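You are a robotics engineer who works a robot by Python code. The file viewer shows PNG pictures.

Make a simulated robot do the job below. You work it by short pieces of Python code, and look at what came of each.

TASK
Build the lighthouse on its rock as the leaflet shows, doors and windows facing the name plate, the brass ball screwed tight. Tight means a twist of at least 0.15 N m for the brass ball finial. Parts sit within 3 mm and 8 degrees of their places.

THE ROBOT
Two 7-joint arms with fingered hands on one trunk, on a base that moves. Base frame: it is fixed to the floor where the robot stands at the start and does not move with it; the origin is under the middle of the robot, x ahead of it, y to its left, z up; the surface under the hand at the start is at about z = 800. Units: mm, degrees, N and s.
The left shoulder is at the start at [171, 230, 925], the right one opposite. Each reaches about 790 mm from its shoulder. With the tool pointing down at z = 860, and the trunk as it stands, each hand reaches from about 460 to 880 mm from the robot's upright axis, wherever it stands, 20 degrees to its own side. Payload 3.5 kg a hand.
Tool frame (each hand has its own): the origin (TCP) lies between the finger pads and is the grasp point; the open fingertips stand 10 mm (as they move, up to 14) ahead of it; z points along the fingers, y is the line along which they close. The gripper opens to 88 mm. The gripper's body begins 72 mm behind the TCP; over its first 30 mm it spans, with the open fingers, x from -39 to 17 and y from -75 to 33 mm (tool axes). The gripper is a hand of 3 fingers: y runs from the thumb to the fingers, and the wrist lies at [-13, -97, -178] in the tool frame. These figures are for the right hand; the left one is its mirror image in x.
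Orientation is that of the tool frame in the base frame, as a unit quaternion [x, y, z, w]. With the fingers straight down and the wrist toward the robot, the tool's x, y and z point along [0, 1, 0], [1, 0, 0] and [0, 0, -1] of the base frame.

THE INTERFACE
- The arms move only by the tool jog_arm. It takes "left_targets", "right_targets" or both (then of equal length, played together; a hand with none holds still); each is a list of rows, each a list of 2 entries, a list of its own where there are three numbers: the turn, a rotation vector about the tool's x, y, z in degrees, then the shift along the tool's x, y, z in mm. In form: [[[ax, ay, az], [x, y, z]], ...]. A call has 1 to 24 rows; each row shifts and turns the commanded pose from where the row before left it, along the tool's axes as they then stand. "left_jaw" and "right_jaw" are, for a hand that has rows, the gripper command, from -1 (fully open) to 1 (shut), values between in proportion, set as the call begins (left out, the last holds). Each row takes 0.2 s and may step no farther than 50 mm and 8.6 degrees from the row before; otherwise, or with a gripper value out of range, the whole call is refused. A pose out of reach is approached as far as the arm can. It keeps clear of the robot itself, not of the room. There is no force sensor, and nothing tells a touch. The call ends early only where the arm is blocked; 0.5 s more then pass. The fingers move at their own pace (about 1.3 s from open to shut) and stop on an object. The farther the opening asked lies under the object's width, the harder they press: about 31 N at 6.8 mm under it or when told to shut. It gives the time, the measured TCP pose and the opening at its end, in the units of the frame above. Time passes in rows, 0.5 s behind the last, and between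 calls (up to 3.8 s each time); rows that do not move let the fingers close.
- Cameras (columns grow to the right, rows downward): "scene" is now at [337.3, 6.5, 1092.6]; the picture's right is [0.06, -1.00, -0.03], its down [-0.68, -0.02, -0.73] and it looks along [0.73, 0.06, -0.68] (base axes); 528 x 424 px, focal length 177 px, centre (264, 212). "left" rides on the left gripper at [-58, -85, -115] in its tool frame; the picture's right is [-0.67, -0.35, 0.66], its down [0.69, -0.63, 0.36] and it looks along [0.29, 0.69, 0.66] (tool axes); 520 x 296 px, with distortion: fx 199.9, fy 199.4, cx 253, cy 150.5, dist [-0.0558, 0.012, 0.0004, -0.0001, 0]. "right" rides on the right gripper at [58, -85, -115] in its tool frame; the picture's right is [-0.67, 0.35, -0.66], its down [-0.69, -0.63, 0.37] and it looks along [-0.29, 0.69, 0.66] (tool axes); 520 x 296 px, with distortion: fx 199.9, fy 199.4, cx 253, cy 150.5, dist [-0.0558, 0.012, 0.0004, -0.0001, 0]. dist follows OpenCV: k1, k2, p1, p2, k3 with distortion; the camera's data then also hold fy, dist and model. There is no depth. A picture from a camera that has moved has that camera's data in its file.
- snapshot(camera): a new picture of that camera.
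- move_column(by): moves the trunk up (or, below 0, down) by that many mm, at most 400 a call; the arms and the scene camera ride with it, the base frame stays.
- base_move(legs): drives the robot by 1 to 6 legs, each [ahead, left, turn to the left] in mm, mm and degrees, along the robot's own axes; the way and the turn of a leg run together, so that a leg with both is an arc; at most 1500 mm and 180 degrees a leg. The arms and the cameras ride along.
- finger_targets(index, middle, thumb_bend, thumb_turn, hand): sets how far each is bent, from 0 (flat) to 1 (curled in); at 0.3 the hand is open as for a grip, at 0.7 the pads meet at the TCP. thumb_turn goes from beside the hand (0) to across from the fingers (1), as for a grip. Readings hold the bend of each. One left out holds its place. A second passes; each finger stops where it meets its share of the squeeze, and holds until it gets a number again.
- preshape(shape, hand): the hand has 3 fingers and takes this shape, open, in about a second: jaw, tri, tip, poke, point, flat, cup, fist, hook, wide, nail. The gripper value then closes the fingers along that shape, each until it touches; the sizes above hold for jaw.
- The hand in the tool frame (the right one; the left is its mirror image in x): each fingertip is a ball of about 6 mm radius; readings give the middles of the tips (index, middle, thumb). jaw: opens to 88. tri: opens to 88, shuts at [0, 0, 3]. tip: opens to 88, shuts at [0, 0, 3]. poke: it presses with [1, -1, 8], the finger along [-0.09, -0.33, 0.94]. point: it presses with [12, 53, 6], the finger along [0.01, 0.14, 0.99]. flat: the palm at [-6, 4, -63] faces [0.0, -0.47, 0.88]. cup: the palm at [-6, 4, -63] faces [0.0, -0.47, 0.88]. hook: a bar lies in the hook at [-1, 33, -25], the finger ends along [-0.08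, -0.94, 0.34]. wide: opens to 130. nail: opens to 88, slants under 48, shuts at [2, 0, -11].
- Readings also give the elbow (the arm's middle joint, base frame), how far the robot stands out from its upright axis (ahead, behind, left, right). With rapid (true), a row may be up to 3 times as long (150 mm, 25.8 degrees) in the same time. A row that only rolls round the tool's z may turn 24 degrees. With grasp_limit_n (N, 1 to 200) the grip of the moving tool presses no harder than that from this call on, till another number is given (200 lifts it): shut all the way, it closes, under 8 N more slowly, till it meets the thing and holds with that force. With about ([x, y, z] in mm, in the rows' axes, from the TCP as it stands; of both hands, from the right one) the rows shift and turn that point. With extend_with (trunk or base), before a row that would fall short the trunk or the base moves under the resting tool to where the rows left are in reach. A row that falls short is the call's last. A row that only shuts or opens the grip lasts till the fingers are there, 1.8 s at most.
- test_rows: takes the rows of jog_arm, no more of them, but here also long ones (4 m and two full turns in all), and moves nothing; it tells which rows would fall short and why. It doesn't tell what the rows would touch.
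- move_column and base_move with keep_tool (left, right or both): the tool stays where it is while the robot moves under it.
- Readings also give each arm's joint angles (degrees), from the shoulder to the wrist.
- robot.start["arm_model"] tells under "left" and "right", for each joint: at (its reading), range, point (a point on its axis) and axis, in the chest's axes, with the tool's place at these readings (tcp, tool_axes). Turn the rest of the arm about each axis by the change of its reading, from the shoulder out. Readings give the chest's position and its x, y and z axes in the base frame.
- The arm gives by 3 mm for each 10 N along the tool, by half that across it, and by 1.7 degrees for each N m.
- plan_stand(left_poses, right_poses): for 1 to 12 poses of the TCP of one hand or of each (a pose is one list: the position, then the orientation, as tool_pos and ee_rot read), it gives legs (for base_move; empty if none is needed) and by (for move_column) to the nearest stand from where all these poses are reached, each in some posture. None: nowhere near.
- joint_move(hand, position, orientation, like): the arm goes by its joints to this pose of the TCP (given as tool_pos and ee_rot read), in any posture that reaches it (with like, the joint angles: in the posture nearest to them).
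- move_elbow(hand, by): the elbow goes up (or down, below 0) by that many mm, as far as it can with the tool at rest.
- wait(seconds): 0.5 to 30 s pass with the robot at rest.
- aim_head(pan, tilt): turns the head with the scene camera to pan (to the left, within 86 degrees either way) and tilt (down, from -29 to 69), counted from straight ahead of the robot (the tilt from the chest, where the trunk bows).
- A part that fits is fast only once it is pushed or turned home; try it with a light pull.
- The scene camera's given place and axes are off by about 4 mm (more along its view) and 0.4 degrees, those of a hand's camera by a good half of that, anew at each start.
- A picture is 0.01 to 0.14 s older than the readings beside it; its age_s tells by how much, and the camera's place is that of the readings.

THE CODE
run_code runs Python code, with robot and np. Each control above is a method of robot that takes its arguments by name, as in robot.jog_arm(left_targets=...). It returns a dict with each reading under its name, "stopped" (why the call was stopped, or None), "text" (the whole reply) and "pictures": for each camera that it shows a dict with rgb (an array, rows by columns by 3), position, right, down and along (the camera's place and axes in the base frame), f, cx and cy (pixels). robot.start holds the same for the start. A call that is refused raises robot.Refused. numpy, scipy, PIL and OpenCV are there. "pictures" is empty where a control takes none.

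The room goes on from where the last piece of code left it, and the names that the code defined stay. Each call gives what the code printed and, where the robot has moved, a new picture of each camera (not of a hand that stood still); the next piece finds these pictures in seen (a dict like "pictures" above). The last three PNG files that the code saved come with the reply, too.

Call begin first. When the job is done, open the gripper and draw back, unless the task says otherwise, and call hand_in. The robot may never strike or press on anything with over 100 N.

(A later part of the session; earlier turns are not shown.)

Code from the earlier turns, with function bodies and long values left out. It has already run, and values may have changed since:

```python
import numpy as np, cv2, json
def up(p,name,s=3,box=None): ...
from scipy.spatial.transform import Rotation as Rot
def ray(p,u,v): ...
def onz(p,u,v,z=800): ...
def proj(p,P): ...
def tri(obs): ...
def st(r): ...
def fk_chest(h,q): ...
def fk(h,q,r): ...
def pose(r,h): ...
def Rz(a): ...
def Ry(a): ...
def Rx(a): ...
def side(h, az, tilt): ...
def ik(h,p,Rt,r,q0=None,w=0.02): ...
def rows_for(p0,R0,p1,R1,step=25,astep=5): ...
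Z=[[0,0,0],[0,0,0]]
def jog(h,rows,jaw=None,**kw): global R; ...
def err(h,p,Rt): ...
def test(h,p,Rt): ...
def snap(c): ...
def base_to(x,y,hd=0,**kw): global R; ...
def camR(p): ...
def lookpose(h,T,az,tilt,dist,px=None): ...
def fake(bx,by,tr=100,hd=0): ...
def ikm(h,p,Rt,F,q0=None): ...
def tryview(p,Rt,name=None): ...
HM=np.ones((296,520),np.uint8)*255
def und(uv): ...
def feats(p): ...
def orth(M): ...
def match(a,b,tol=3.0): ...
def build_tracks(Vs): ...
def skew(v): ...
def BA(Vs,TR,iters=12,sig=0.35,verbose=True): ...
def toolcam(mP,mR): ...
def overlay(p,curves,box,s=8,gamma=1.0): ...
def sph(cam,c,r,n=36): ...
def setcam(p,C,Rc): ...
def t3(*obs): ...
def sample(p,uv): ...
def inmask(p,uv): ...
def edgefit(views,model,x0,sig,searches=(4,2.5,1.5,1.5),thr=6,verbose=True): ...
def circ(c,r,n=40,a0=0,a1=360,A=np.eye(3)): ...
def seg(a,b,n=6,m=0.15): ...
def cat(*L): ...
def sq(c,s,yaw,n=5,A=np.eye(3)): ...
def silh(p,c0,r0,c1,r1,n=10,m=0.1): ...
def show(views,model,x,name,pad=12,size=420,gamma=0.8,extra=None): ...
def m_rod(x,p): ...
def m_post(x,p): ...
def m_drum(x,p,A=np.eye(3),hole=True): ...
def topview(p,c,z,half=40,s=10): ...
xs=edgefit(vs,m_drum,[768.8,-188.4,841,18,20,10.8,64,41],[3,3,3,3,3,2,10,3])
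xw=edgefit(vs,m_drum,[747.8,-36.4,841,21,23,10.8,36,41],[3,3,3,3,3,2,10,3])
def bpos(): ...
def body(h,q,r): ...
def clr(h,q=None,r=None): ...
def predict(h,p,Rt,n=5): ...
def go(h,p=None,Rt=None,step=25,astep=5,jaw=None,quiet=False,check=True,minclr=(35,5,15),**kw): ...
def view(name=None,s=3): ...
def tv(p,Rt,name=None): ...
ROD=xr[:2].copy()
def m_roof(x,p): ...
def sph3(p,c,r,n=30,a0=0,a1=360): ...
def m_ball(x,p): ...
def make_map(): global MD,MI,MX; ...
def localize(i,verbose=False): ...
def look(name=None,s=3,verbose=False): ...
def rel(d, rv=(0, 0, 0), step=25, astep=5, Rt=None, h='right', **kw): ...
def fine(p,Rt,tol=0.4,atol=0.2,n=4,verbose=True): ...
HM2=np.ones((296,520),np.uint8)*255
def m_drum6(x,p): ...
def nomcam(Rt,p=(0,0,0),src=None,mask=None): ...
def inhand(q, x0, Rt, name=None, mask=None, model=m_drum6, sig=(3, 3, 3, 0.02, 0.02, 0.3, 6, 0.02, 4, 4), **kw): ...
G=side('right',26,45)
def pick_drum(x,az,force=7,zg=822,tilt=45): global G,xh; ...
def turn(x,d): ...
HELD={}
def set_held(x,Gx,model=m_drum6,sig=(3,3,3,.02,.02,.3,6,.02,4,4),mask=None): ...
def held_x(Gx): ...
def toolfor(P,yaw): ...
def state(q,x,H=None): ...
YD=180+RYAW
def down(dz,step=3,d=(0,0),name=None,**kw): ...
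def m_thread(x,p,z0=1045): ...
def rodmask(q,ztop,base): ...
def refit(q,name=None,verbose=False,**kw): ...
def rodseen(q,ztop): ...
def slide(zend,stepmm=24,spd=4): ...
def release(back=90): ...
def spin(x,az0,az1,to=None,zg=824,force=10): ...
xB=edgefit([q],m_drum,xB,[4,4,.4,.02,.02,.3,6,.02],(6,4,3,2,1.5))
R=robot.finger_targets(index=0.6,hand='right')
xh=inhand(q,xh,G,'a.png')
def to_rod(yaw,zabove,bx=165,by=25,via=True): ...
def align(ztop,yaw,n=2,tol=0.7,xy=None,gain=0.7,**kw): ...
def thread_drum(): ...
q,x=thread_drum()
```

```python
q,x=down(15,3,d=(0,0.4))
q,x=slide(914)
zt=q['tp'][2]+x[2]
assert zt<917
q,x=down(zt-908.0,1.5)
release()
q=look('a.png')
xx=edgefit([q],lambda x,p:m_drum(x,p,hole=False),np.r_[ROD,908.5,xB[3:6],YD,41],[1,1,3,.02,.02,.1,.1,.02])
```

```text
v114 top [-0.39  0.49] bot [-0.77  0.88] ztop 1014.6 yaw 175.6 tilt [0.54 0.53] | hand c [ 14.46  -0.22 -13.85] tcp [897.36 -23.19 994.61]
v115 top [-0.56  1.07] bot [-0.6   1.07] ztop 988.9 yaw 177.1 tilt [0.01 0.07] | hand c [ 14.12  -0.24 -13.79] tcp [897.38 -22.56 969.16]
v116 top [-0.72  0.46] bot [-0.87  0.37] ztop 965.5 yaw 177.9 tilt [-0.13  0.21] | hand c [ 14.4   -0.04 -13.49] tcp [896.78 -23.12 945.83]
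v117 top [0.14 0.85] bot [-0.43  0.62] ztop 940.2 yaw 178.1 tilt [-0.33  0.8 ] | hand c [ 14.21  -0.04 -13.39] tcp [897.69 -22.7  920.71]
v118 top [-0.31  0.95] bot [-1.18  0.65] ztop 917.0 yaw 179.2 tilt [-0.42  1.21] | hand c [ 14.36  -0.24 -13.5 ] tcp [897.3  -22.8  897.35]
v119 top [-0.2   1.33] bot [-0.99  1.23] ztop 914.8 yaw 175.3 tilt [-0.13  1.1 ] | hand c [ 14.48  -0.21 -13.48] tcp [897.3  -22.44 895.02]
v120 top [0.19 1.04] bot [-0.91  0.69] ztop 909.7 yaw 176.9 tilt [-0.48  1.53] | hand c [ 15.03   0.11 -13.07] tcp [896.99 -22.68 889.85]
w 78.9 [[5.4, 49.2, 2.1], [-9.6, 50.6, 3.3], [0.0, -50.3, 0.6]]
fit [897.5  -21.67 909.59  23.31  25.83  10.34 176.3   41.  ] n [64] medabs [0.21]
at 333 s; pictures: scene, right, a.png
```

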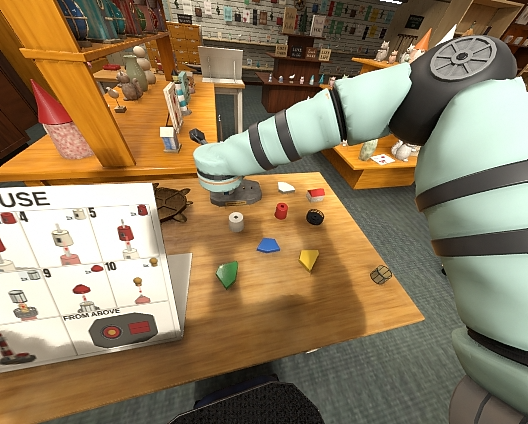

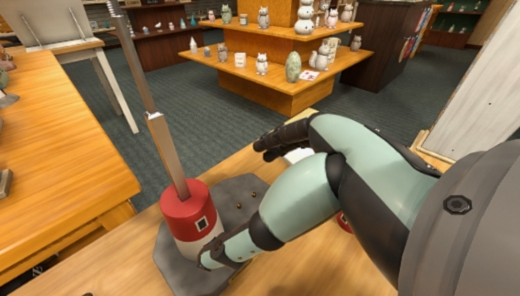

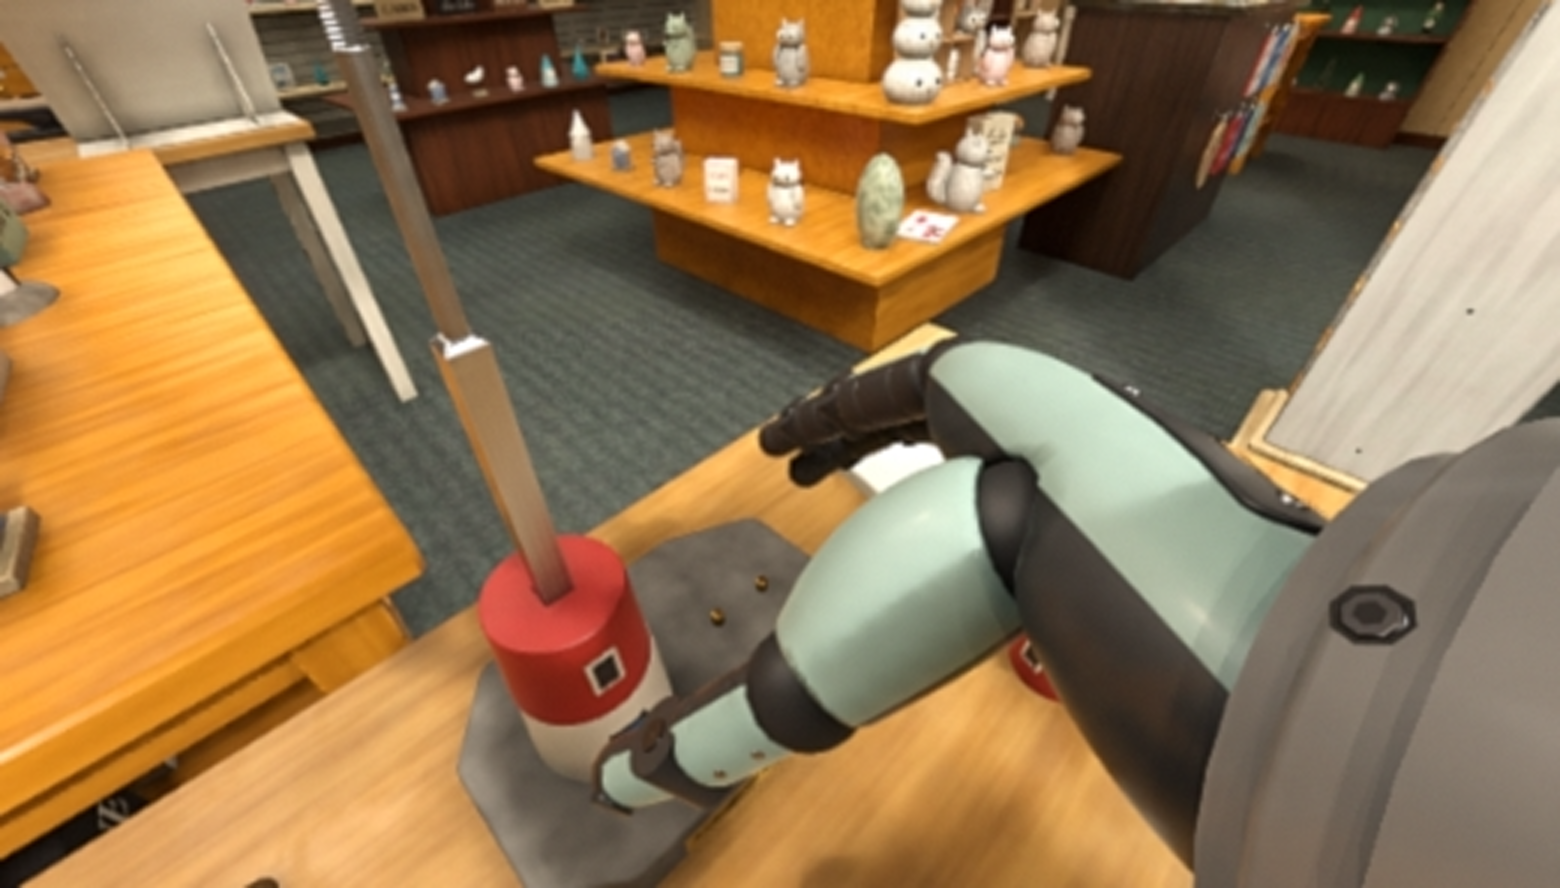

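```python
go('right',[770,-70,960],side('right',30,60))
base_to(120,-30); R=robot.wait(seconds=0.5)
go('right',[740,-50,900],side('right',35,90))
q=look(); xw=edgefit([q],m_drum,np.r_[xw[:2],841.3,xw[3:]],[3,3,.4,.02,.02,.3,6,.02])
xw=spin(xw,35,105)
q=look(); xw=edgefit([q],m_drum,xw,[4,4,.4,.02,.02,.3,6,.02],(6,4,3,2,1.5)); show([q],m_drum,xw,'b.png',size=500)
```

```text
right at [769.6 -69.4 960.6] err [-0.4  0.6  0.6] [-0.2, -0.3, 0.1] w 78.9 clr [ 89. 159. 193.] J [143, 50, -116, 110, -131, 89, -47]
base [119.9, -33.2, 0.4] stopped None dt 1.7
right at [739.8 -50.2 900.4] err [-0.2 -0.2  0.4] [-0.1, 0.1, -0.1] w 78.9 clr [ 34. 148. 159.] J [136, 21, -117, 69, -109, 100, -90]
fit [747.84 -36.11 841.83  20.82  23.53  10.38  36.18  41.34] n [94] medabs [0.12]
Traceback (most recent call last):
  File "code65", line 6, in <module>
    xw=spin(xw,35,105)
  File "code57", line 6, in spin
    go('right',P0+[0,0,45],G0,quiet=True)
    ~~^^^^^^^^^^^^^^^^^^^^^^^^^^^^^^^^^^^
  File "code33", line 29, in go
    if np.any(c<minclr): raise Exception('clearance %s'%c)
                         ^^^^^^^^^^^^^^^^^^^^^^^^^^^^^^^^^
Exception: clearance [ 30. 134. 124.]
at 342 s; pictures: scene, right, left
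```

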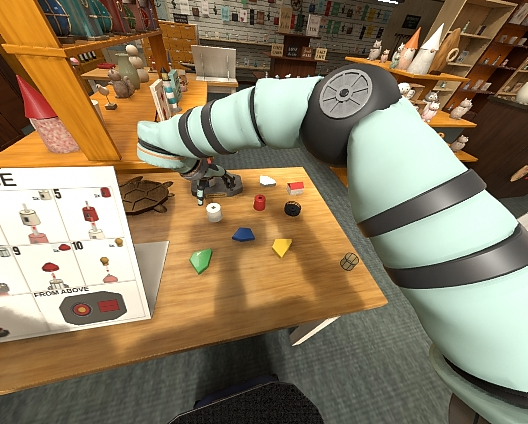

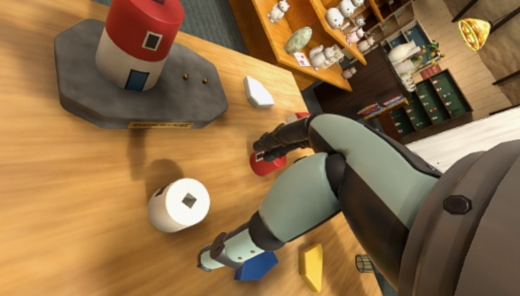

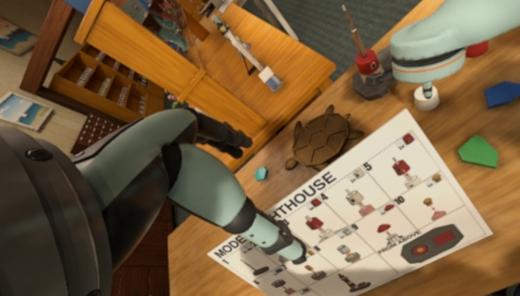

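```python
def close3(force=10,bend=0.75):
    global R
    jog('right',[Z],jaw=1,grasp_limit_n=force); jog('right',[Z])
    t=np.array(R['right_fingertips']); print('w',R['right_gripper_width'],t.tolist())
    if t[0,1]-t[1,1]>1.5:
        R=robot.finger_targets(index=min(bend,R['right_bend'][0]+0.18),hand='right'); print(' index closed',R['right_fingertips'])
    elif t[1,1]-t[0,1]>4.0:
        R=robot.finger_targets(middle=min(bend,R['right_bend'][1]+0.18),hand='right'); print(' middle closed',R['right_fingertips'])
def spin(x,az0,az1,to=None,zg=824,force=10,lift=10):
    x=np.array(x,float); G0=side('right',az0,90); G1=side('right',az1,90); off=np.array([1.3,0,0])
    P0=np.r_[x[:2],zg]+Rz(az0)@off; to=x[:2] if to is None else np.array(to,float); P1=np.r_[to,zg]+Rz(az1)@off
    go('right',P0+[0,0,45],G0,quiet=True)
    t=test('right',P0,G0); assert 'would fall short' not in t,t
    c=predict('right',P0,G0); assert c[0]>25,c
    q=look(); rel(P0+[0,0,2]-q['tp'],Rot.from_matrix(G0@q['tR'].T).as_rotvec(degrees=True),Rt=q['tR'],step=10)
    q=look(); xa=edgefit([q],m_drum,x,[3,3,.4,.02,.02,.3,1,.02])
    rel(np.r_[xa[:2],xa[2]-41.5+zg-800]+Rz(az0)@off-q['tp'],Rt=G0,step=3)
    t=test('right',P1+[0,0,lift],G1); assert 'would fall short' not in t,t
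    jog('right',[Z],jaw=1,grasp_limit_n=force); jog('right',[Z]); print('w',R['right_gripper_width'],R['right_fingertips'])
    rel([0,0,lift],Rt=G0,step=6)
    jog('right',rows_for(P0,G0,P1,G1,20,6))
    e=err('right',P1+[0,0,lift],G1); print('after turn',e,R['right_joint angles']); assert np.linalg.norm(e[0])<5
    rel([0,0,-(lift-3)],Rt=G1,step=5); rel([0,0,-3.3],Rt=G1,step=1.7)
    jog('right',[Z,Z],jaw=-1)
    rel([0,0,45],Rt=G1,step=10)
    xa[:2]=to; xa[6]+=az1-az0; q=look(); xa=edgefit([q],m_drum,xa,[4,4,.4,.02,.02,.3,6,.02],(7,5,3,2,1.5)); show([q],m_drum,xa,'a.png',size=500)
    return xa
go('right',[735,-50,900],side('right',60,90))
base_to(60,-40); R=robot.wait(seconds=0.5)
xw=spin(xw,62,122,to=[530,-125],lift=35)
```

```text
right at [735.  -51.7 899.5] err [ 0.  -1.7 -0.5] [0.1, 0.1, 0.4] w 78.9 clr [ 42. 156. 158.] J [136, 31, -114, 85, -115, 84, -94]
base [61.8, -39.0, -0.3] stopped None dt 1.6
Traceback (most recent call last):
  File "code66", line 31, in <module>
    xw=spin(xw,62,122,to=[530,-125],lift=35)
  File "code66", line 13, in spin
    go('right',P0+[0,0,45],G0,quiet=True)
    ~~^^^^^^^^^^^^^^^^^^^^^^^^^^^^^^^^^^^
  File "code33", line 29, in go
    if np.any(c<minclr): raise Exception('clearance %s'%c)
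                         ^^^^^^^^^^^^^^^^^^^^^^^^^^^^^^^^^
Exception: clearance [ 32. 137. 124.]
at 349 s; pictures: scene, right, left
```

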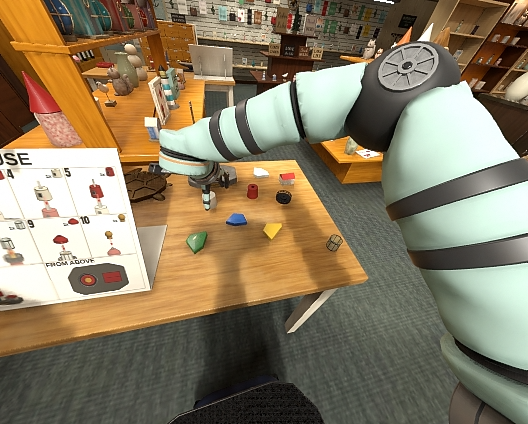

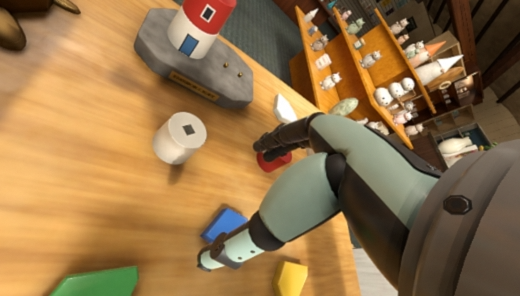

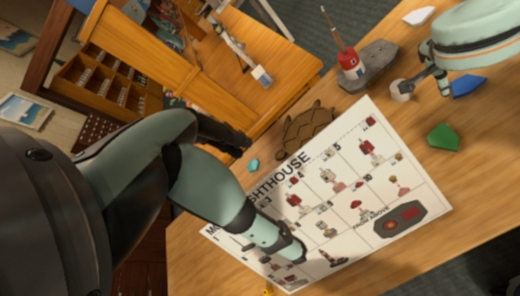

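```python
print(predict('right',[748,-36,869],side('right',85,90)),predict('right',[748,-36,824],side('right',85,90)))
xw=spin(xw,85,125,to=[530,-125],lift=35)
```

```text
[ 37. 137. 124.] [ 37. 137.  79.]
fit [748.02 -36.1  840.57  20.82  23.53  10.28  36.09  41.34] n [37] medabs [0.13]
w 38.0 [[5.0, 26.8, 3.6], [-10.0, 25.0, 3.1], [0.5, -25.3, 3.4]]
after turn (array([-1.15,  0.74,  0.7 ]), array([-0.1 ,  0.05,  0.23])) [130.8, 66.4, -114.5, 132.8, -135.0, 47.5, -115.8]
fit [ 529.78 -125.85  840.77   20.83   23.52   10.31   75.43   41.34] n [79] medabs [0.16]
at 373 s; pictures: scene, right, a.png
```

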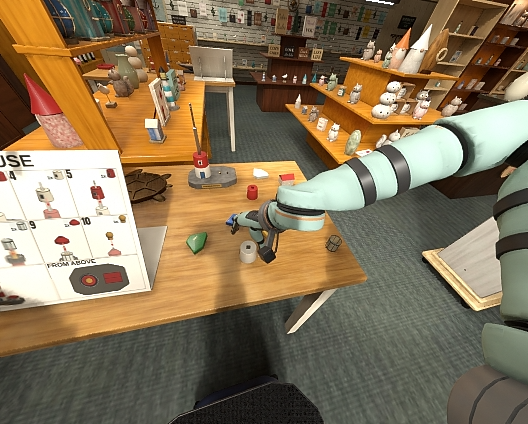

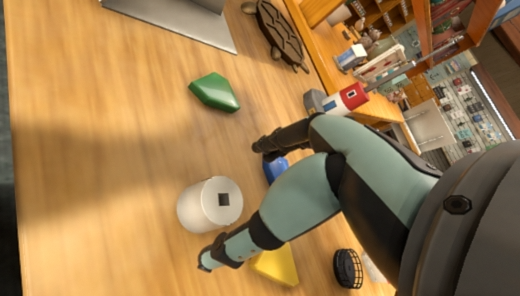

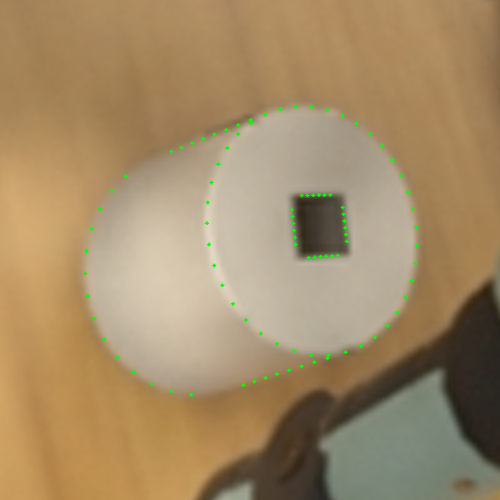

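```python
go('right',[530,-125,880],side('right',60,90),quiet=True)
xw=spin(xw,25,25+157-xw[6],to=[525,-135])
def pick_drum(x,az,force=11,zg=822,tilt=45):
    global G,xh
    G=side('right',az,tilt); P=np.r_[x[:2],zg]-Rz(az)@[0.7,0,0]
    t=test('right',P,G)
    if 'would fall short' in t: raise Exception(t)
    go('right',P+[0,0,55],G); q=look(); rel(P+[0,0,55]-q['tp'],Rot.from_matrix(G@q['tR'].T).as_rotvec(degrees=True),Rt=q['tR']); q=look()
    c=predict('right',P,G); assert c[0]>25 and c[1]>5,c
    rel(P+[0,0,3]-q['tp'],Rt=G,step=10)
    q=look(); x0=np.r_[x[:3]-q['tp'],x[3:8],0,0]
    xa=inhand(q,x0,q['tR'],mask=HM,sig=(3,3,.7,.02,.02,.3,6,.02,.1,.1))
    want=np.r_[(Rz(az)@[0.7,-0.8,0])[:2],41.5-(zg-800)]
    print('offset',xa[:3]-want); rel(xa[:3]-want,Rt=G,step=3)
    close3(force)
    xa[:3]=want; q=look(); xa=inhand(q,xa,G,searches=(6,4,2.5,1.5,1.5))
    rel([0,0,50],Rt=G,step=10)
    q=look(); xh=inhand(q,xa,G,'b.png'); set_held(xh,G); print(R['right_fingertips'])
go('right',[520,-150,930],side('right',10,70),quiet=True)
base_to(-100,-30); R=robot.wait(seconds=0.5)
pick_drum(xw,4)
```

```text
fit [ 530.43 -126.49  840.56   20.83   23.52   10.31   75.43   41.34] n [33] medabs [0.12]
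w 47.1 [[4.8, 35.0, 4.3], [-9.1, 26.6, 3.7], [1.2, -23.2, 1.9]]
after turn (array([-1.23, -2.55, -2.2 ]), array([ 0.02, -0.16, -0.4 ])) [132.8, 59.1, -121.0, 135.9, -150.0, 61.3, -89.2]
fit [ 526.8  -135.25  840.91   20.84   23.52   10.57  157.02   41.34] n [83] medabs [0.13]
base [-104.9, -30.2, 0.2] stopped None dt 2.1
right at [ 526.1 -134.8  874.9] err [ 0.   0.5 -2.1] [0.0, 0.3, -0.1] w 81.7 clr [155. 395. 100.] J [129, 34, -117, 99, -146, 107, -19]
fit [ -0.83   0.24  15.61  20.84  23.52  10.49 156.67  41.34   0.05   0.02] n [55] medabs [0.15]
offset [-1.58  0.99 -3.89]
w 38.2 [[4.9, 25.6, 4.4], [-9.6, 25.7, 3.3], [-0.2, -26.5, 3.3]]
fit [  1.36  -0.05  20.    20.84  23.52  10.47 157.3   41.34   0.54   0.03] n [66] medabs [0.13]
fit [  1.62  -0.01  19.96  20.84  23.53  10.55 157.7   41.34   0.62   0.93] n [67] medabs [0.12]
[[4.9, 25.6, 4.4], [-9.6, 25.7, 3.3], [0.6, -26.3, 2.1]]
at 419 s; pictures: scene, right, left, a.png, b.png
```

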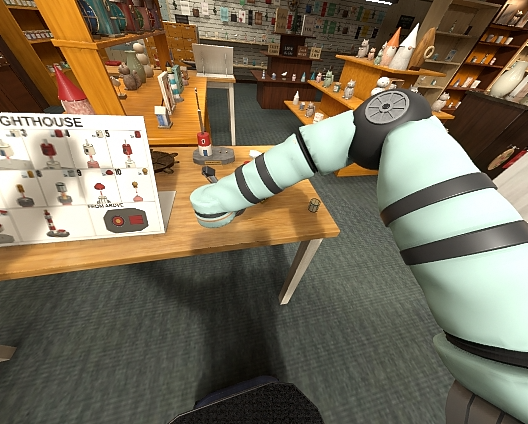

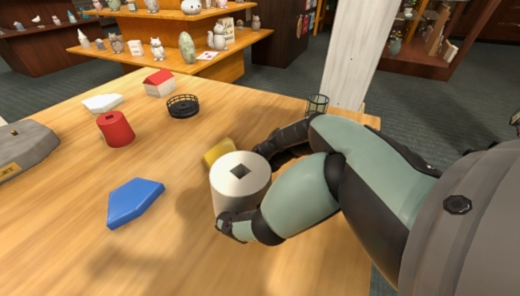

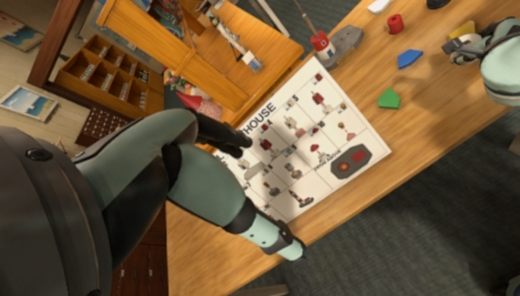

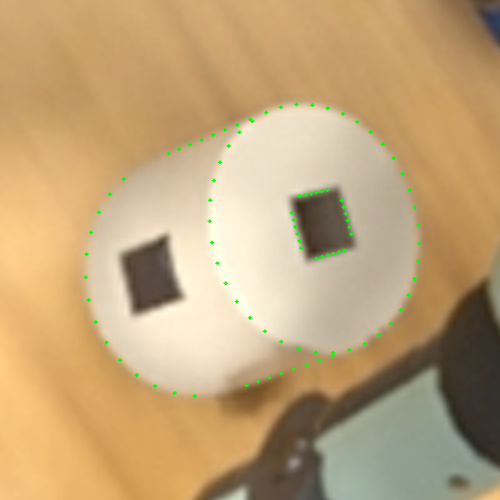

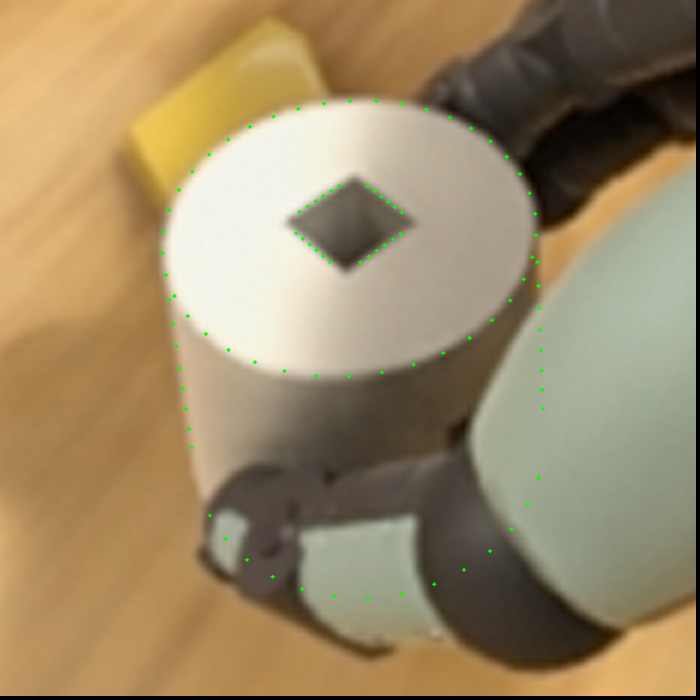

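```python
ROD=np.array([897.6,-22.5])
to_rod(YD,1120,bx=160)
q,x=align(1120,YD); up(snap('scene'),'b.png',6,(150,20,300,220))
q,x=thread_drum(); refit(q,'a.png')
```

```text
base [162.1, 22.7, 0.4] stopped None dt 2.1
right at [ 896.2  -24.7 1106.8] err [-0.61 -1.35  1.46] [-0.0, -0.1, 0.5] w 38.8 clr [150.  92. 192.] J [142, 35, -108, 66, -129, 90, -63]
v135 top [-1.05 -1.63] bot [-0.81 -1.54] ztop 1126.9 yaw 177.2 tilt [ 0.12 -0.34] | hand c [ 15.11   0.13 -13.94] tcp [ 895.85  -24.83 1106.39]
v136 top [-1.   -0.05] bot [-0.78  0.03] ztop 1121.1 yaw 176.6 tilt [ 0.1 -0.3] | hand c [ 15.05   0.29 -13.73] tcp [ 895.73  -23.13 1100.75]
v137 top [-0.58 -0.49] bot [-0.33 -0.39] ztop 1119.4 yaw 176.6 tilt [ 0.14 -0.34] | hand c [ 15.04   0.29 -13.75] tcp [ 896.17  -23.57 1099.04]
v138 top [-1.13  1.06] bot [-0.83  1.18] ztop 1102.4 yaw 176.3 tilt [ 0.17 -0.42] | hand c [ 15.02   0.27 -13.79] tcp [ 895.66  -22.02 1082.03]
v139 top [-1.64  0.48] bot [-1.3   0.58] ztop 1075.6 yaw 175.5 tilt [ 0.14 -0.48] | hand c [ 14.99   0.3  -13.75] tcp [ 895.14  -22.58 1055.25]
v140 top [-1.3  -0.25] bot [-0.92 -0.27] ztop 1047.9 yaw 176.7 tilt [-0.03 -0.54] | hand c [ 14.99   0.12 -13.94] tcp [ 895.66  -23.44 1027.41]
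rod seen [ 0.56 -1.2 ] drum off [-1.58  0.93]
v141 top [ 0.01 -1.35] bot [ 0.63 -1.87] ztop 1043.5 yaw 176.6 tilt [-0.72 -0.87] | hand c [ 14.54  -0.3  -13.61] tcp [ 897.22  -24.86 1023.6 ]
v142 top [ 0.83 -1.07] bot [ 0.7  -1.23] ztop 1040.7 yaw 176.0 tilt [-0.22  0.17] | hand c [ 15.2    0.1  -13.55] tcp [ 897.43  -24.42 1020.38]
   off [ 0.71 -0.45]
v143 top [ 1.05 -0.32] bot [ 0.4 -0.5] ztop 1037.0 yaw 175.1 tilt [-0.25  0.89] | hand c [ 15.46   0.28 -13.29] tcp [ 897.2   -23.66 1016.63]
   off [0.31 0.37]
v144 top [-0.67 -0.87] bot [ 0.18 -0.39] ztop 1032.3 yaw 176.3 tilt [ 0.67 -1.17] | hand c [ 14.97  -0.03 -14.16] tcp [ 896.52  -24.11 1011.71]
   off [-0.72 -0.62]
v145 top [-1.26 -0.86] bot [-0.23 -0.37] ztop 1028.6 yaw 176.1 tilt [ 0.69 -1.42] | hand c [ 14.87  -0.07 -14.16] tcp [ 896.01  -24.11 1008.07]
   off [-1.32 -0.24]
at 438 s; pictures: scene, right, left, b.png, a.png
```

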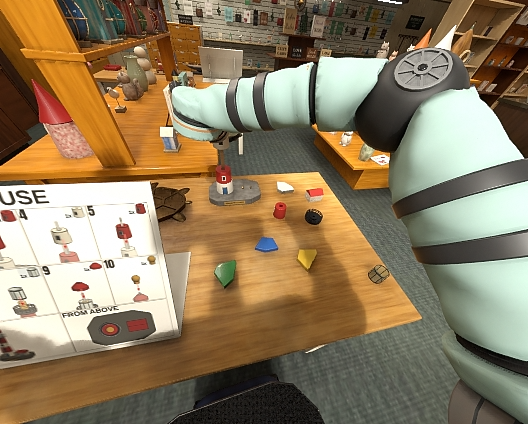

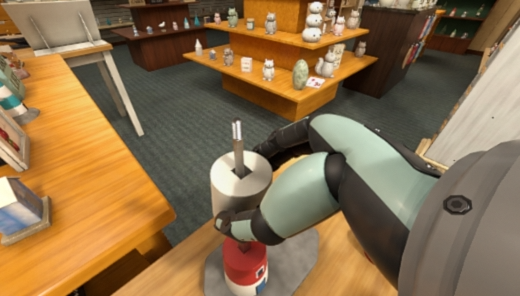

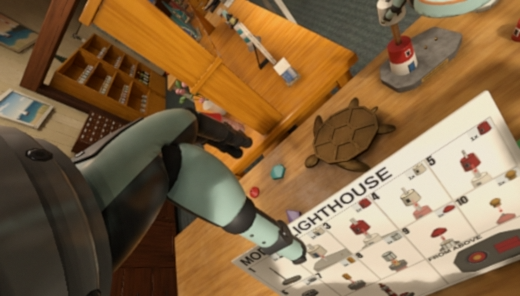

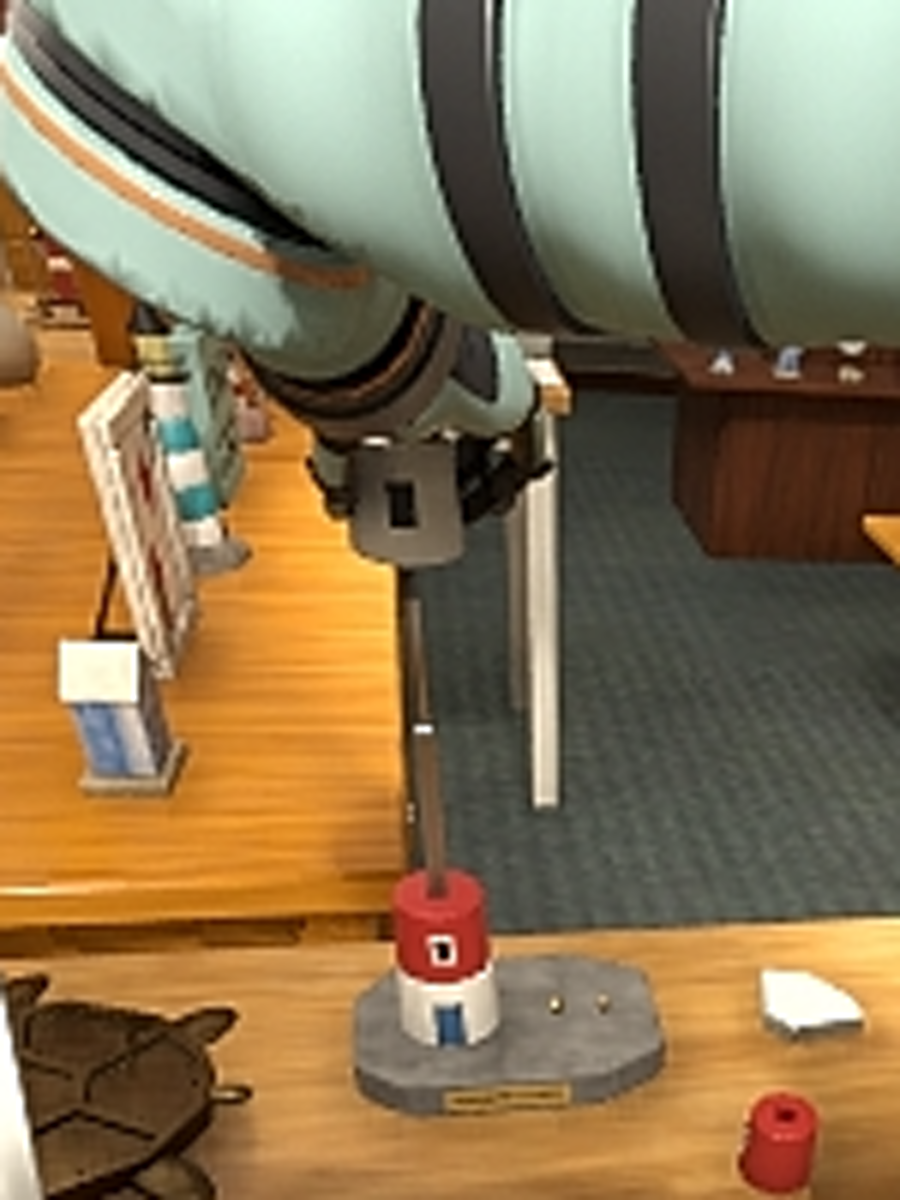

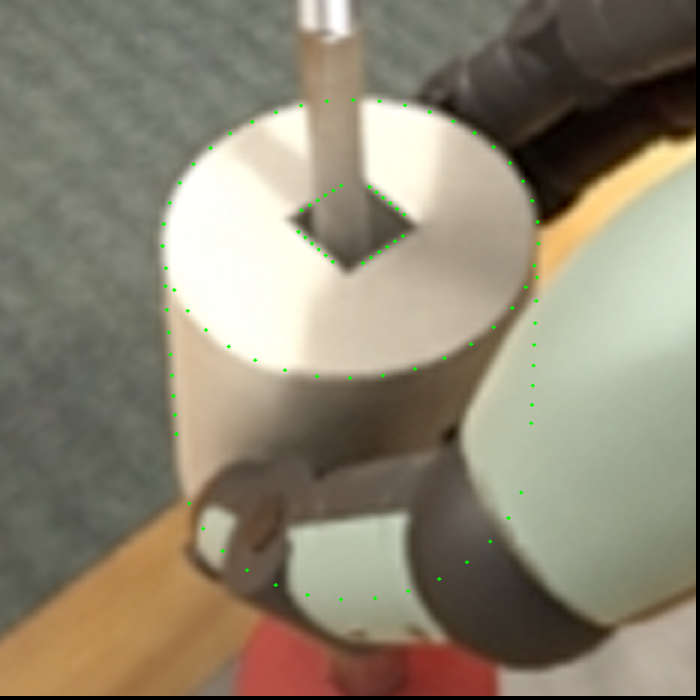

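```python
q,x=down(12,3,d=(0.6,0.5))
q,x=slide(957)
zt=q['tp'][2]+x[2]
assert zt<960
q,x=down(zt-950.5,1.5)
release()
q=look('a.png')
xx=edgefit([q],lambda x,p:m_drum(x,p,hole=False),np.r_[ROD,951,xw[3:6],YD,41.4],[1,1,3,.02,.02,.1,.1,.02])
```

```text
v146 top [-1.11  0.31] bot [-0.34 -0.16] ztop 1017.0 yaw 176.3 tilt [-0.65 -1.07] | hand c [ 14.74  -0.83 -13.9 ] tcp [896.36 -23.68 996.74]
v147 top [-0.52 -0.41] bot [-0.37 -0.52] ztop 995.3 yaw 178.6 tilt [-0.16 -0.22] | hand c [ 15.15  -0.66 -13.71] tcp [896.49 -24.38 974.9 ]
v148 top [-0.21  0.71] bot [-0.14  0.  ] ztop 968.7 yaw 178.4 tilt [-0.98 -0.11] | hand c [ 14.97  -0.5  -13.64] tcp [896.74 -23.24 948.46]
v149 top [-0.5  0.7] bot [-0.44  0.27] ztop 957.9 yaw 178.8 tilt [-0.59 -0.08] | hand c [ 14.98  -0.57 -13.9 ] tcp [896.65 -23.25 937.51]
v150 top [-0.05  0.26] bot [-0.88  0.23] ztop 951.9 yaw 179.9 tilt [-0.04  1.16] | hand c [ 15.39  -0.1  -13.9 ] tcp [896.65 -23.34 931.16]
w 81.1 [[6.1, 50.5, 2.0], [-8.7, 49.8, 2.9], [-0.1, -50.3, 1.1]]
fit [898.28 -23.4  951.71  20.82  23.53  10.57 176.3   41.4 ] n [65] medabs [0.13]
at 452 s; pictures: scene, right, a.png
```

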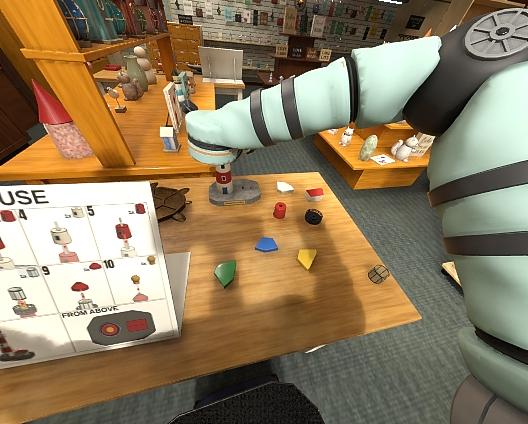

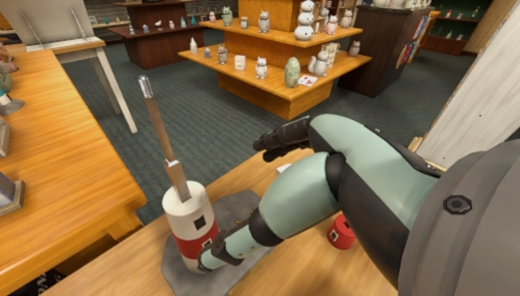

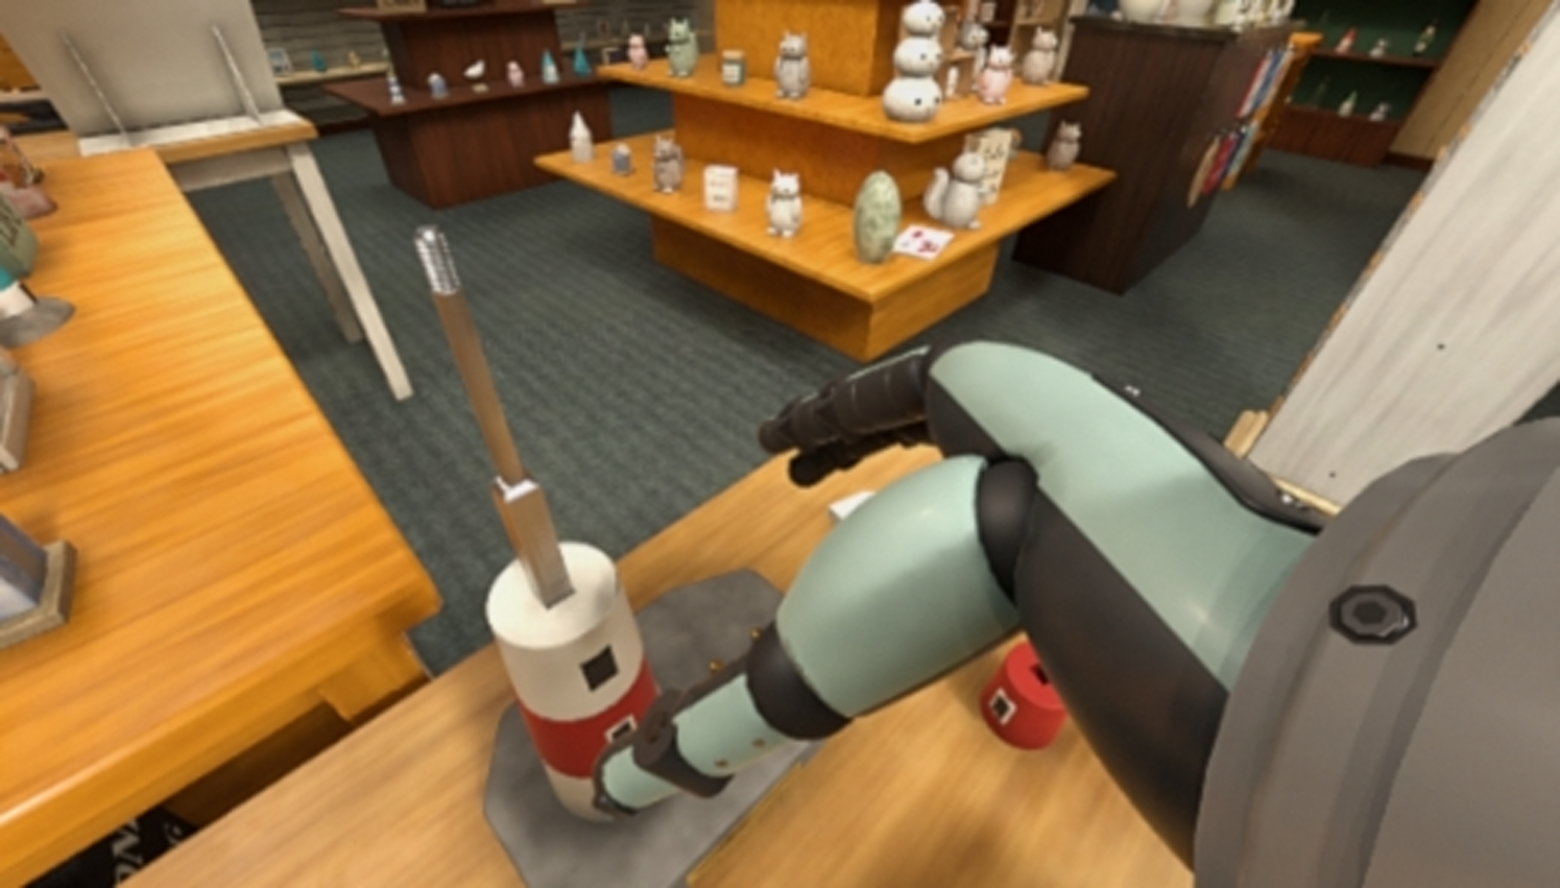

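```python
go('right',[770,-130,990],side('right',20,65),quiet=True)
base_to(130,-30); R=robot.wait(seconds=0.5)
go('right',[760,-170,890],side('right',12,90))
q=look(); xs=edgefit([q],m_drum,np.r_[xs[:2],841.3,xs[3:]],[3,3,.4,.02,.02,.3,6,.02])
xs=spin(xs,12,12+157-xs[6],to=[765,-140])
go('right',[755,-140,900],side('right',30,75),quiet=True)
pick_drum(xs,4)
```

```text
base [133.0, -27.7, 0.0] stopped None dt 1.6
right at [ 760.6 -169.9  888.9] err [ 0.6  0.1 -1.1] [0.1, -0.1, -0.2] w 81.1 clr [144.  88. 147.] J [132, 34, -121, 74, -111, 107, -81]
fit [ 768.62 -188.3   841.34   18.1    20.61   10.3    64.05   41.33] n [94] medabs [0.13]
fit [ 769.5  -189.07  840.52   18.1    20.6     9.97   64.06   41.33] n [37] medabs [0.14]
w 31.9 [[6.1, 17.5, 3.2], [-9.1, 18.4, 3.1], [0.0, -28.0, 1.9]]
after turn (array([0.04, 1.24, 0.4 ]), array([-0.04,  0.32,  0.16])) [123.9, 54.0, -116.2, 98.4, -121.2, 43.8, -120.3]
fit [ 759.82 -141.31  841.32   18.11   20.61   10.48  157.94   41.33] n [77] medabs [0.14]
right at [ 760.  -141.8  876.9] err [ 0.88 -0.44 -0.1 ] [-0.2, -0.1, 0.3] w 82.1 clr [104. 167. 102.] J [130, 35, -119, 101, -145, 105, -17]
fit [  0.76  -0.54  14.93  18.1   20.61  10.56 158.65  41.33   0.05   0.02] n [57] medabs [0.16]
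offset [ 0.01  0.2  -4.57]
w 46.5 [[5.6, 36.0, 6.1], [-9.1, 24.5, 2.5], [1.7, -21.7, 2.4]]
 index closed [[5.6, 26.5, 5.7], [-8.9, 25.5, 4.0], [1.7, -21.7, 2.4]]
fit [  0.96  -4.33  19.73  18.1   20.61  10.65 158.81  41.33   2.62   0.49] n [73] medabs [0.14]
fit [ -0.55  -3.97  20.97  18.1   20.61  10.55 157.7   41.32   4.83  -0.73] n [69] medabs [0.13]
[[6.0, 27.0, 4.9], [-9.3, 26.1, 3.9], [1.7, -21.7, 2.4]]
at 496 s; pictures: scene, right, left, a.png, b.png
```

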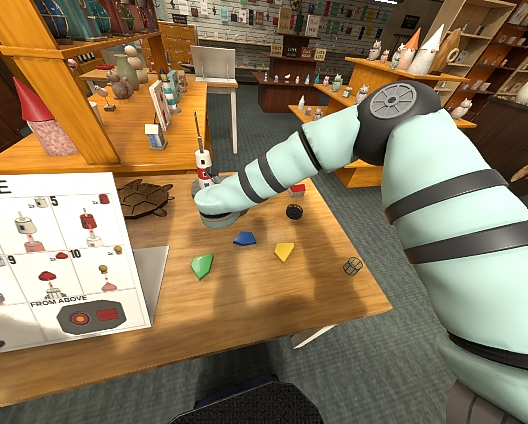

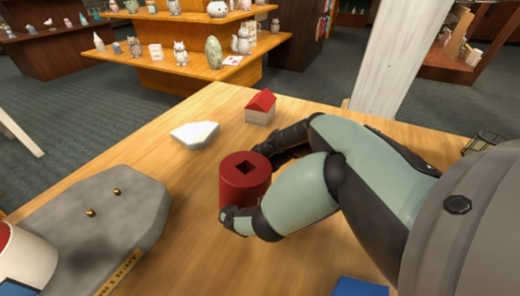

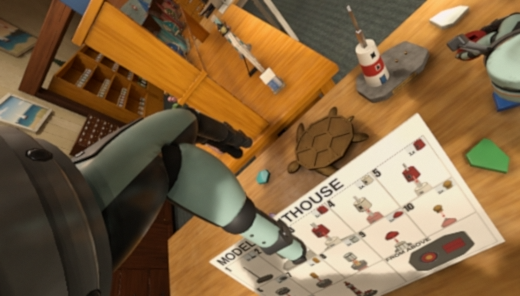

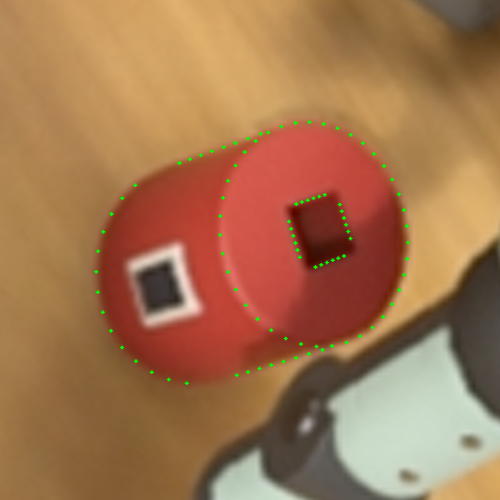

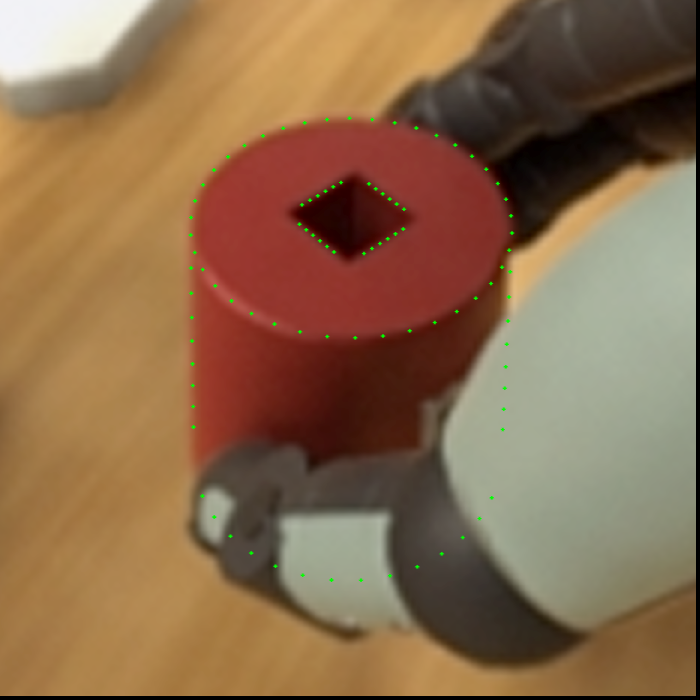

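```python
rel([0,0,-45],Rt=G,step=8); rel([0,0,-4.5],Rt=G,step=1.5)
jog('right',[Z,Z],jaw=-0.5,grasp_limit_n=200); jog('right',[Z,Z]); print(R['right_gripper_width'],R['right_fingertips'])
q=look(); xh[8:]=0; xh[2]=19.5; xa=inhand(q,xh,G,'a.png',mask=HM2,sig=(4,4,.7,.02,.02,.3,6,.02,.1,.1),searches=(6,4,2.5,1.5))
want=(Rz(4)@[0.7,0,0])[:2]; rel(np.r_[xa[:2]-want,0],Rt=G,step=2)
jog('right',[Z,Z],jaw=-0.03); jog('right',[Z,Z]); print(R['right_gripper_width'],R['right_fingertips'])
xa[:2]=want; q=look(); xa=inhand(q,xa,G,sig=(4,4,.7,.02,.02,.3,6,.02,.1,.1))
close3(11)
q=look(); xa=inhand(q,xa,G)
rel([0,0,50],Rt=G,step=10)
q=look(); xh=inhand(q,xa,G,'b.png'); set_held(xh,G); print(R['right_fingertips'])
```

```text
64.7 [[4.9, 38.7, 3.0], [-9.9, 38.4, 2.7], [-0.2, -39.7, 1.9]]
fit [  1.5   -3.81  17.95  18.09  20.62  10.6  158.18  41.32   0.03   0.01] n [71] medabs [0.23]
44.7 [[4.8, 27.7, 2.8], [-9.1, 27.7, 3.5], [0.2, -30.3, 1.9]]
fit [ -0.04  -2.58  18.25  18.09  20.62  10.69 159.28  41.32   0.1    0.02] n [67] medabs [0.13]
w 33.2 [[5.0, 21.8, 3.1], [-8.8, 23.0, 3.0], [-0.1, -24.4, 3.0]]
fit [ -0.72  -0.29  18.97  18.09  20.62  10.66 159.12  41.32   0.94   0.37] n [66] medabs [0.13]
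fit [ -1.24   0.18  19.52  18.09  20.62  10.58 159.19  41.32   1.82   0.37] n [66] medabs [0.18]
[[5.0, 21.8, 3.1], [-10.5, 23.2, 3.3], [-0.1, -24.4, 3.0]]
at 506 s; pictures: scene, right, a.png, b.png
```

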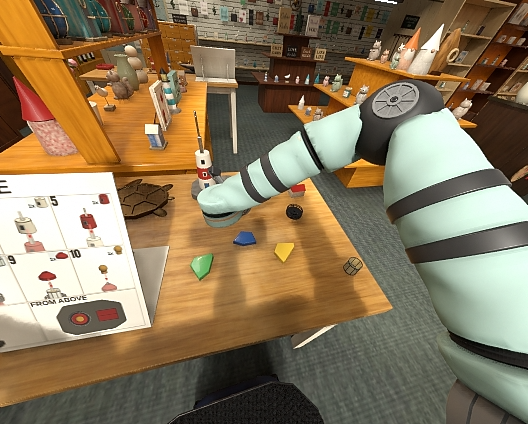

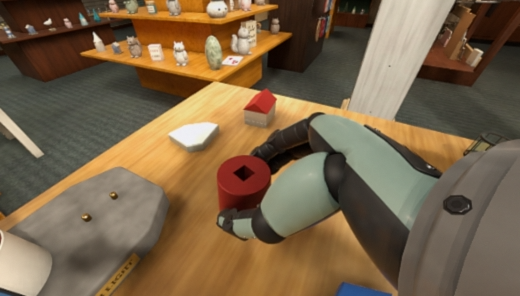

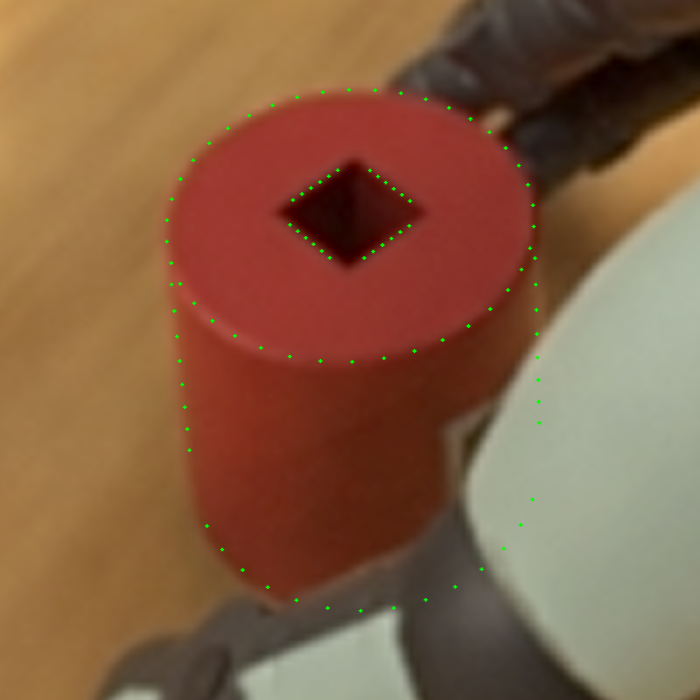

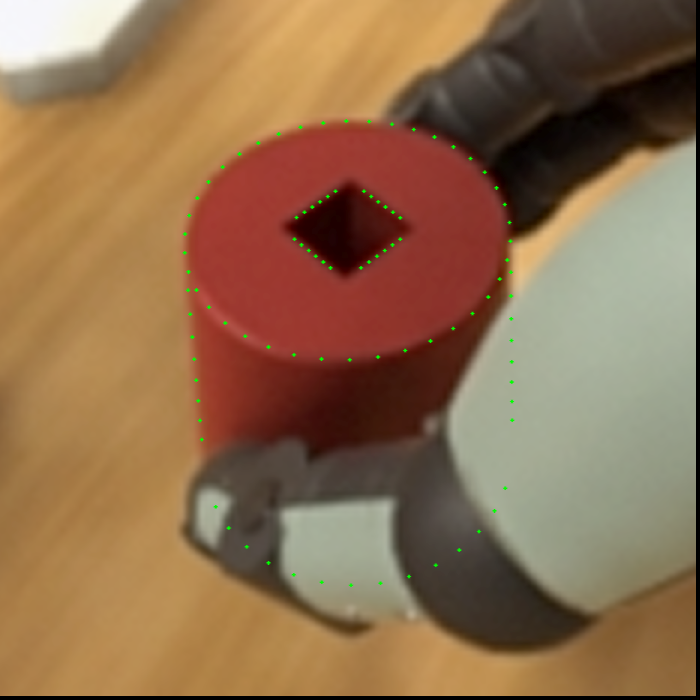

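```python
to_rod(YD,1120,bx=163)
q,x=align(1120,YD); up(snap('scene'),'b.png',6,(150,20,300,220))
q,x=thread_drum(); refit(q,'a.png')
```

```text
base [164.2, 21.7, -0.1] stopped None dt 1.5
right at [ 896.7  -24.3 1106.9] err [-2.56 -1.57  0.19] [0.1, -0.3, 0.2] w 32.8 clr [150.  89. 193.] J [143, 31, -111, 62, -125, 89, -63]
v166 top [-2.27 -1.68] bot [-1.95 -1.21] ztop 1125.9 yaw 177.3 tilt [ 0.66 -0.44] | hand c [ 12.58  -0.74 -15.18] tcp [ 897.27  -24.56 1106.24]
v167 top [1.41 0.14] bot [1.98 0.41] ztop 1120.3 yaw 175.8 tilt [ 0.37 -0.79] | hand c [ 12.39  -0.49 -14.89] tcp [ 900.73  -22.6  1100.95]
v168 top [0.35 0.35] bot [0.54 0.37] ztop 1121.4 yaw 176.6 tilt [ 0.03 -0.26] | hand c [ 12.37  -0.68 -15.16] tcp [ 899.76  -22.62 1101.92]
v169 top [-0.9   0.62] bot [-0.48  0.81] ztop 1104.2 yaw 177.2 tilt [ 0.27 -0.58] | hand c [ 12.08  -1.11 -15.78] tcp [ 899.22  -22.54 1084.42]
v170 top [0.86 1.42] bot [1.23 1.9 ] ztop 1075.4 yaw 176.8 tilt [ 0.68 -0.51] | hand c [ 12.33  -0.87 -15.64] tcp [ 900.65  -21.63 1055.59]
v171 top [-0.73  0.3 ] bot [-0.68  0.84] ztop 1049.9 yaw 176.6 tilt [ 0.74 -0.08] | hand c [ 12.4   -1.08 -15.85] tcp [ 899.23  -22.92 1029.93]
rod seen [-0.32  0.02] drum off [-0.37  0.68]
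v172 top [-0.17  0.81] bot [-0.06  1.34] ztop 1045.2 yaw 176.0 tilt [ 0.74 -0.15] | hand c [ 12.4   -1.14 -15.87] tcp [ 899.81  -22.45 1025.14]
v173 top [0.08 0.49] bot [-0.16  0.88] ztop 1040.4 yaw 176.0 tilt [0.55 0.33] | hand c [ 12.5   -0.93 -15.56] tcp [ 899.73  -22.67 1020.58]
   off [0.79 0.31]
v174 top [-0.07  0.48] bot [-0.6   0.64] ztop 1036.6 yaw 176.1 tilt [0.23 0.74] | hand c [ 12.51  -0.94 -15.42] tcp [ 899.46  -22.73 1016.81]
   off [ 1.   -0.17]
v175 top [-0.88  0.85] bot [-1.3   1.02] ztop 1032.6 yaw 175.8 tilt [0.24 0.59] | hand c [ 12.45  -0.93 -15.6 ] tcp [ 898.83  -22.3  1012.78]
   off [-0.78  1.15]
v176 top [-1.02  0.41] bot [-1.   0.8] ztop 1028.0 yaw 176.4 tilt [ 0.55 -0.04] | hand c [ 12.37  -1.   -15.82] tcp [ 898.9   -22.73 1008.07]
   off [ 0.19 -0.13]
at 523 s; pictures: scene, right, left, b.png, a.png
```

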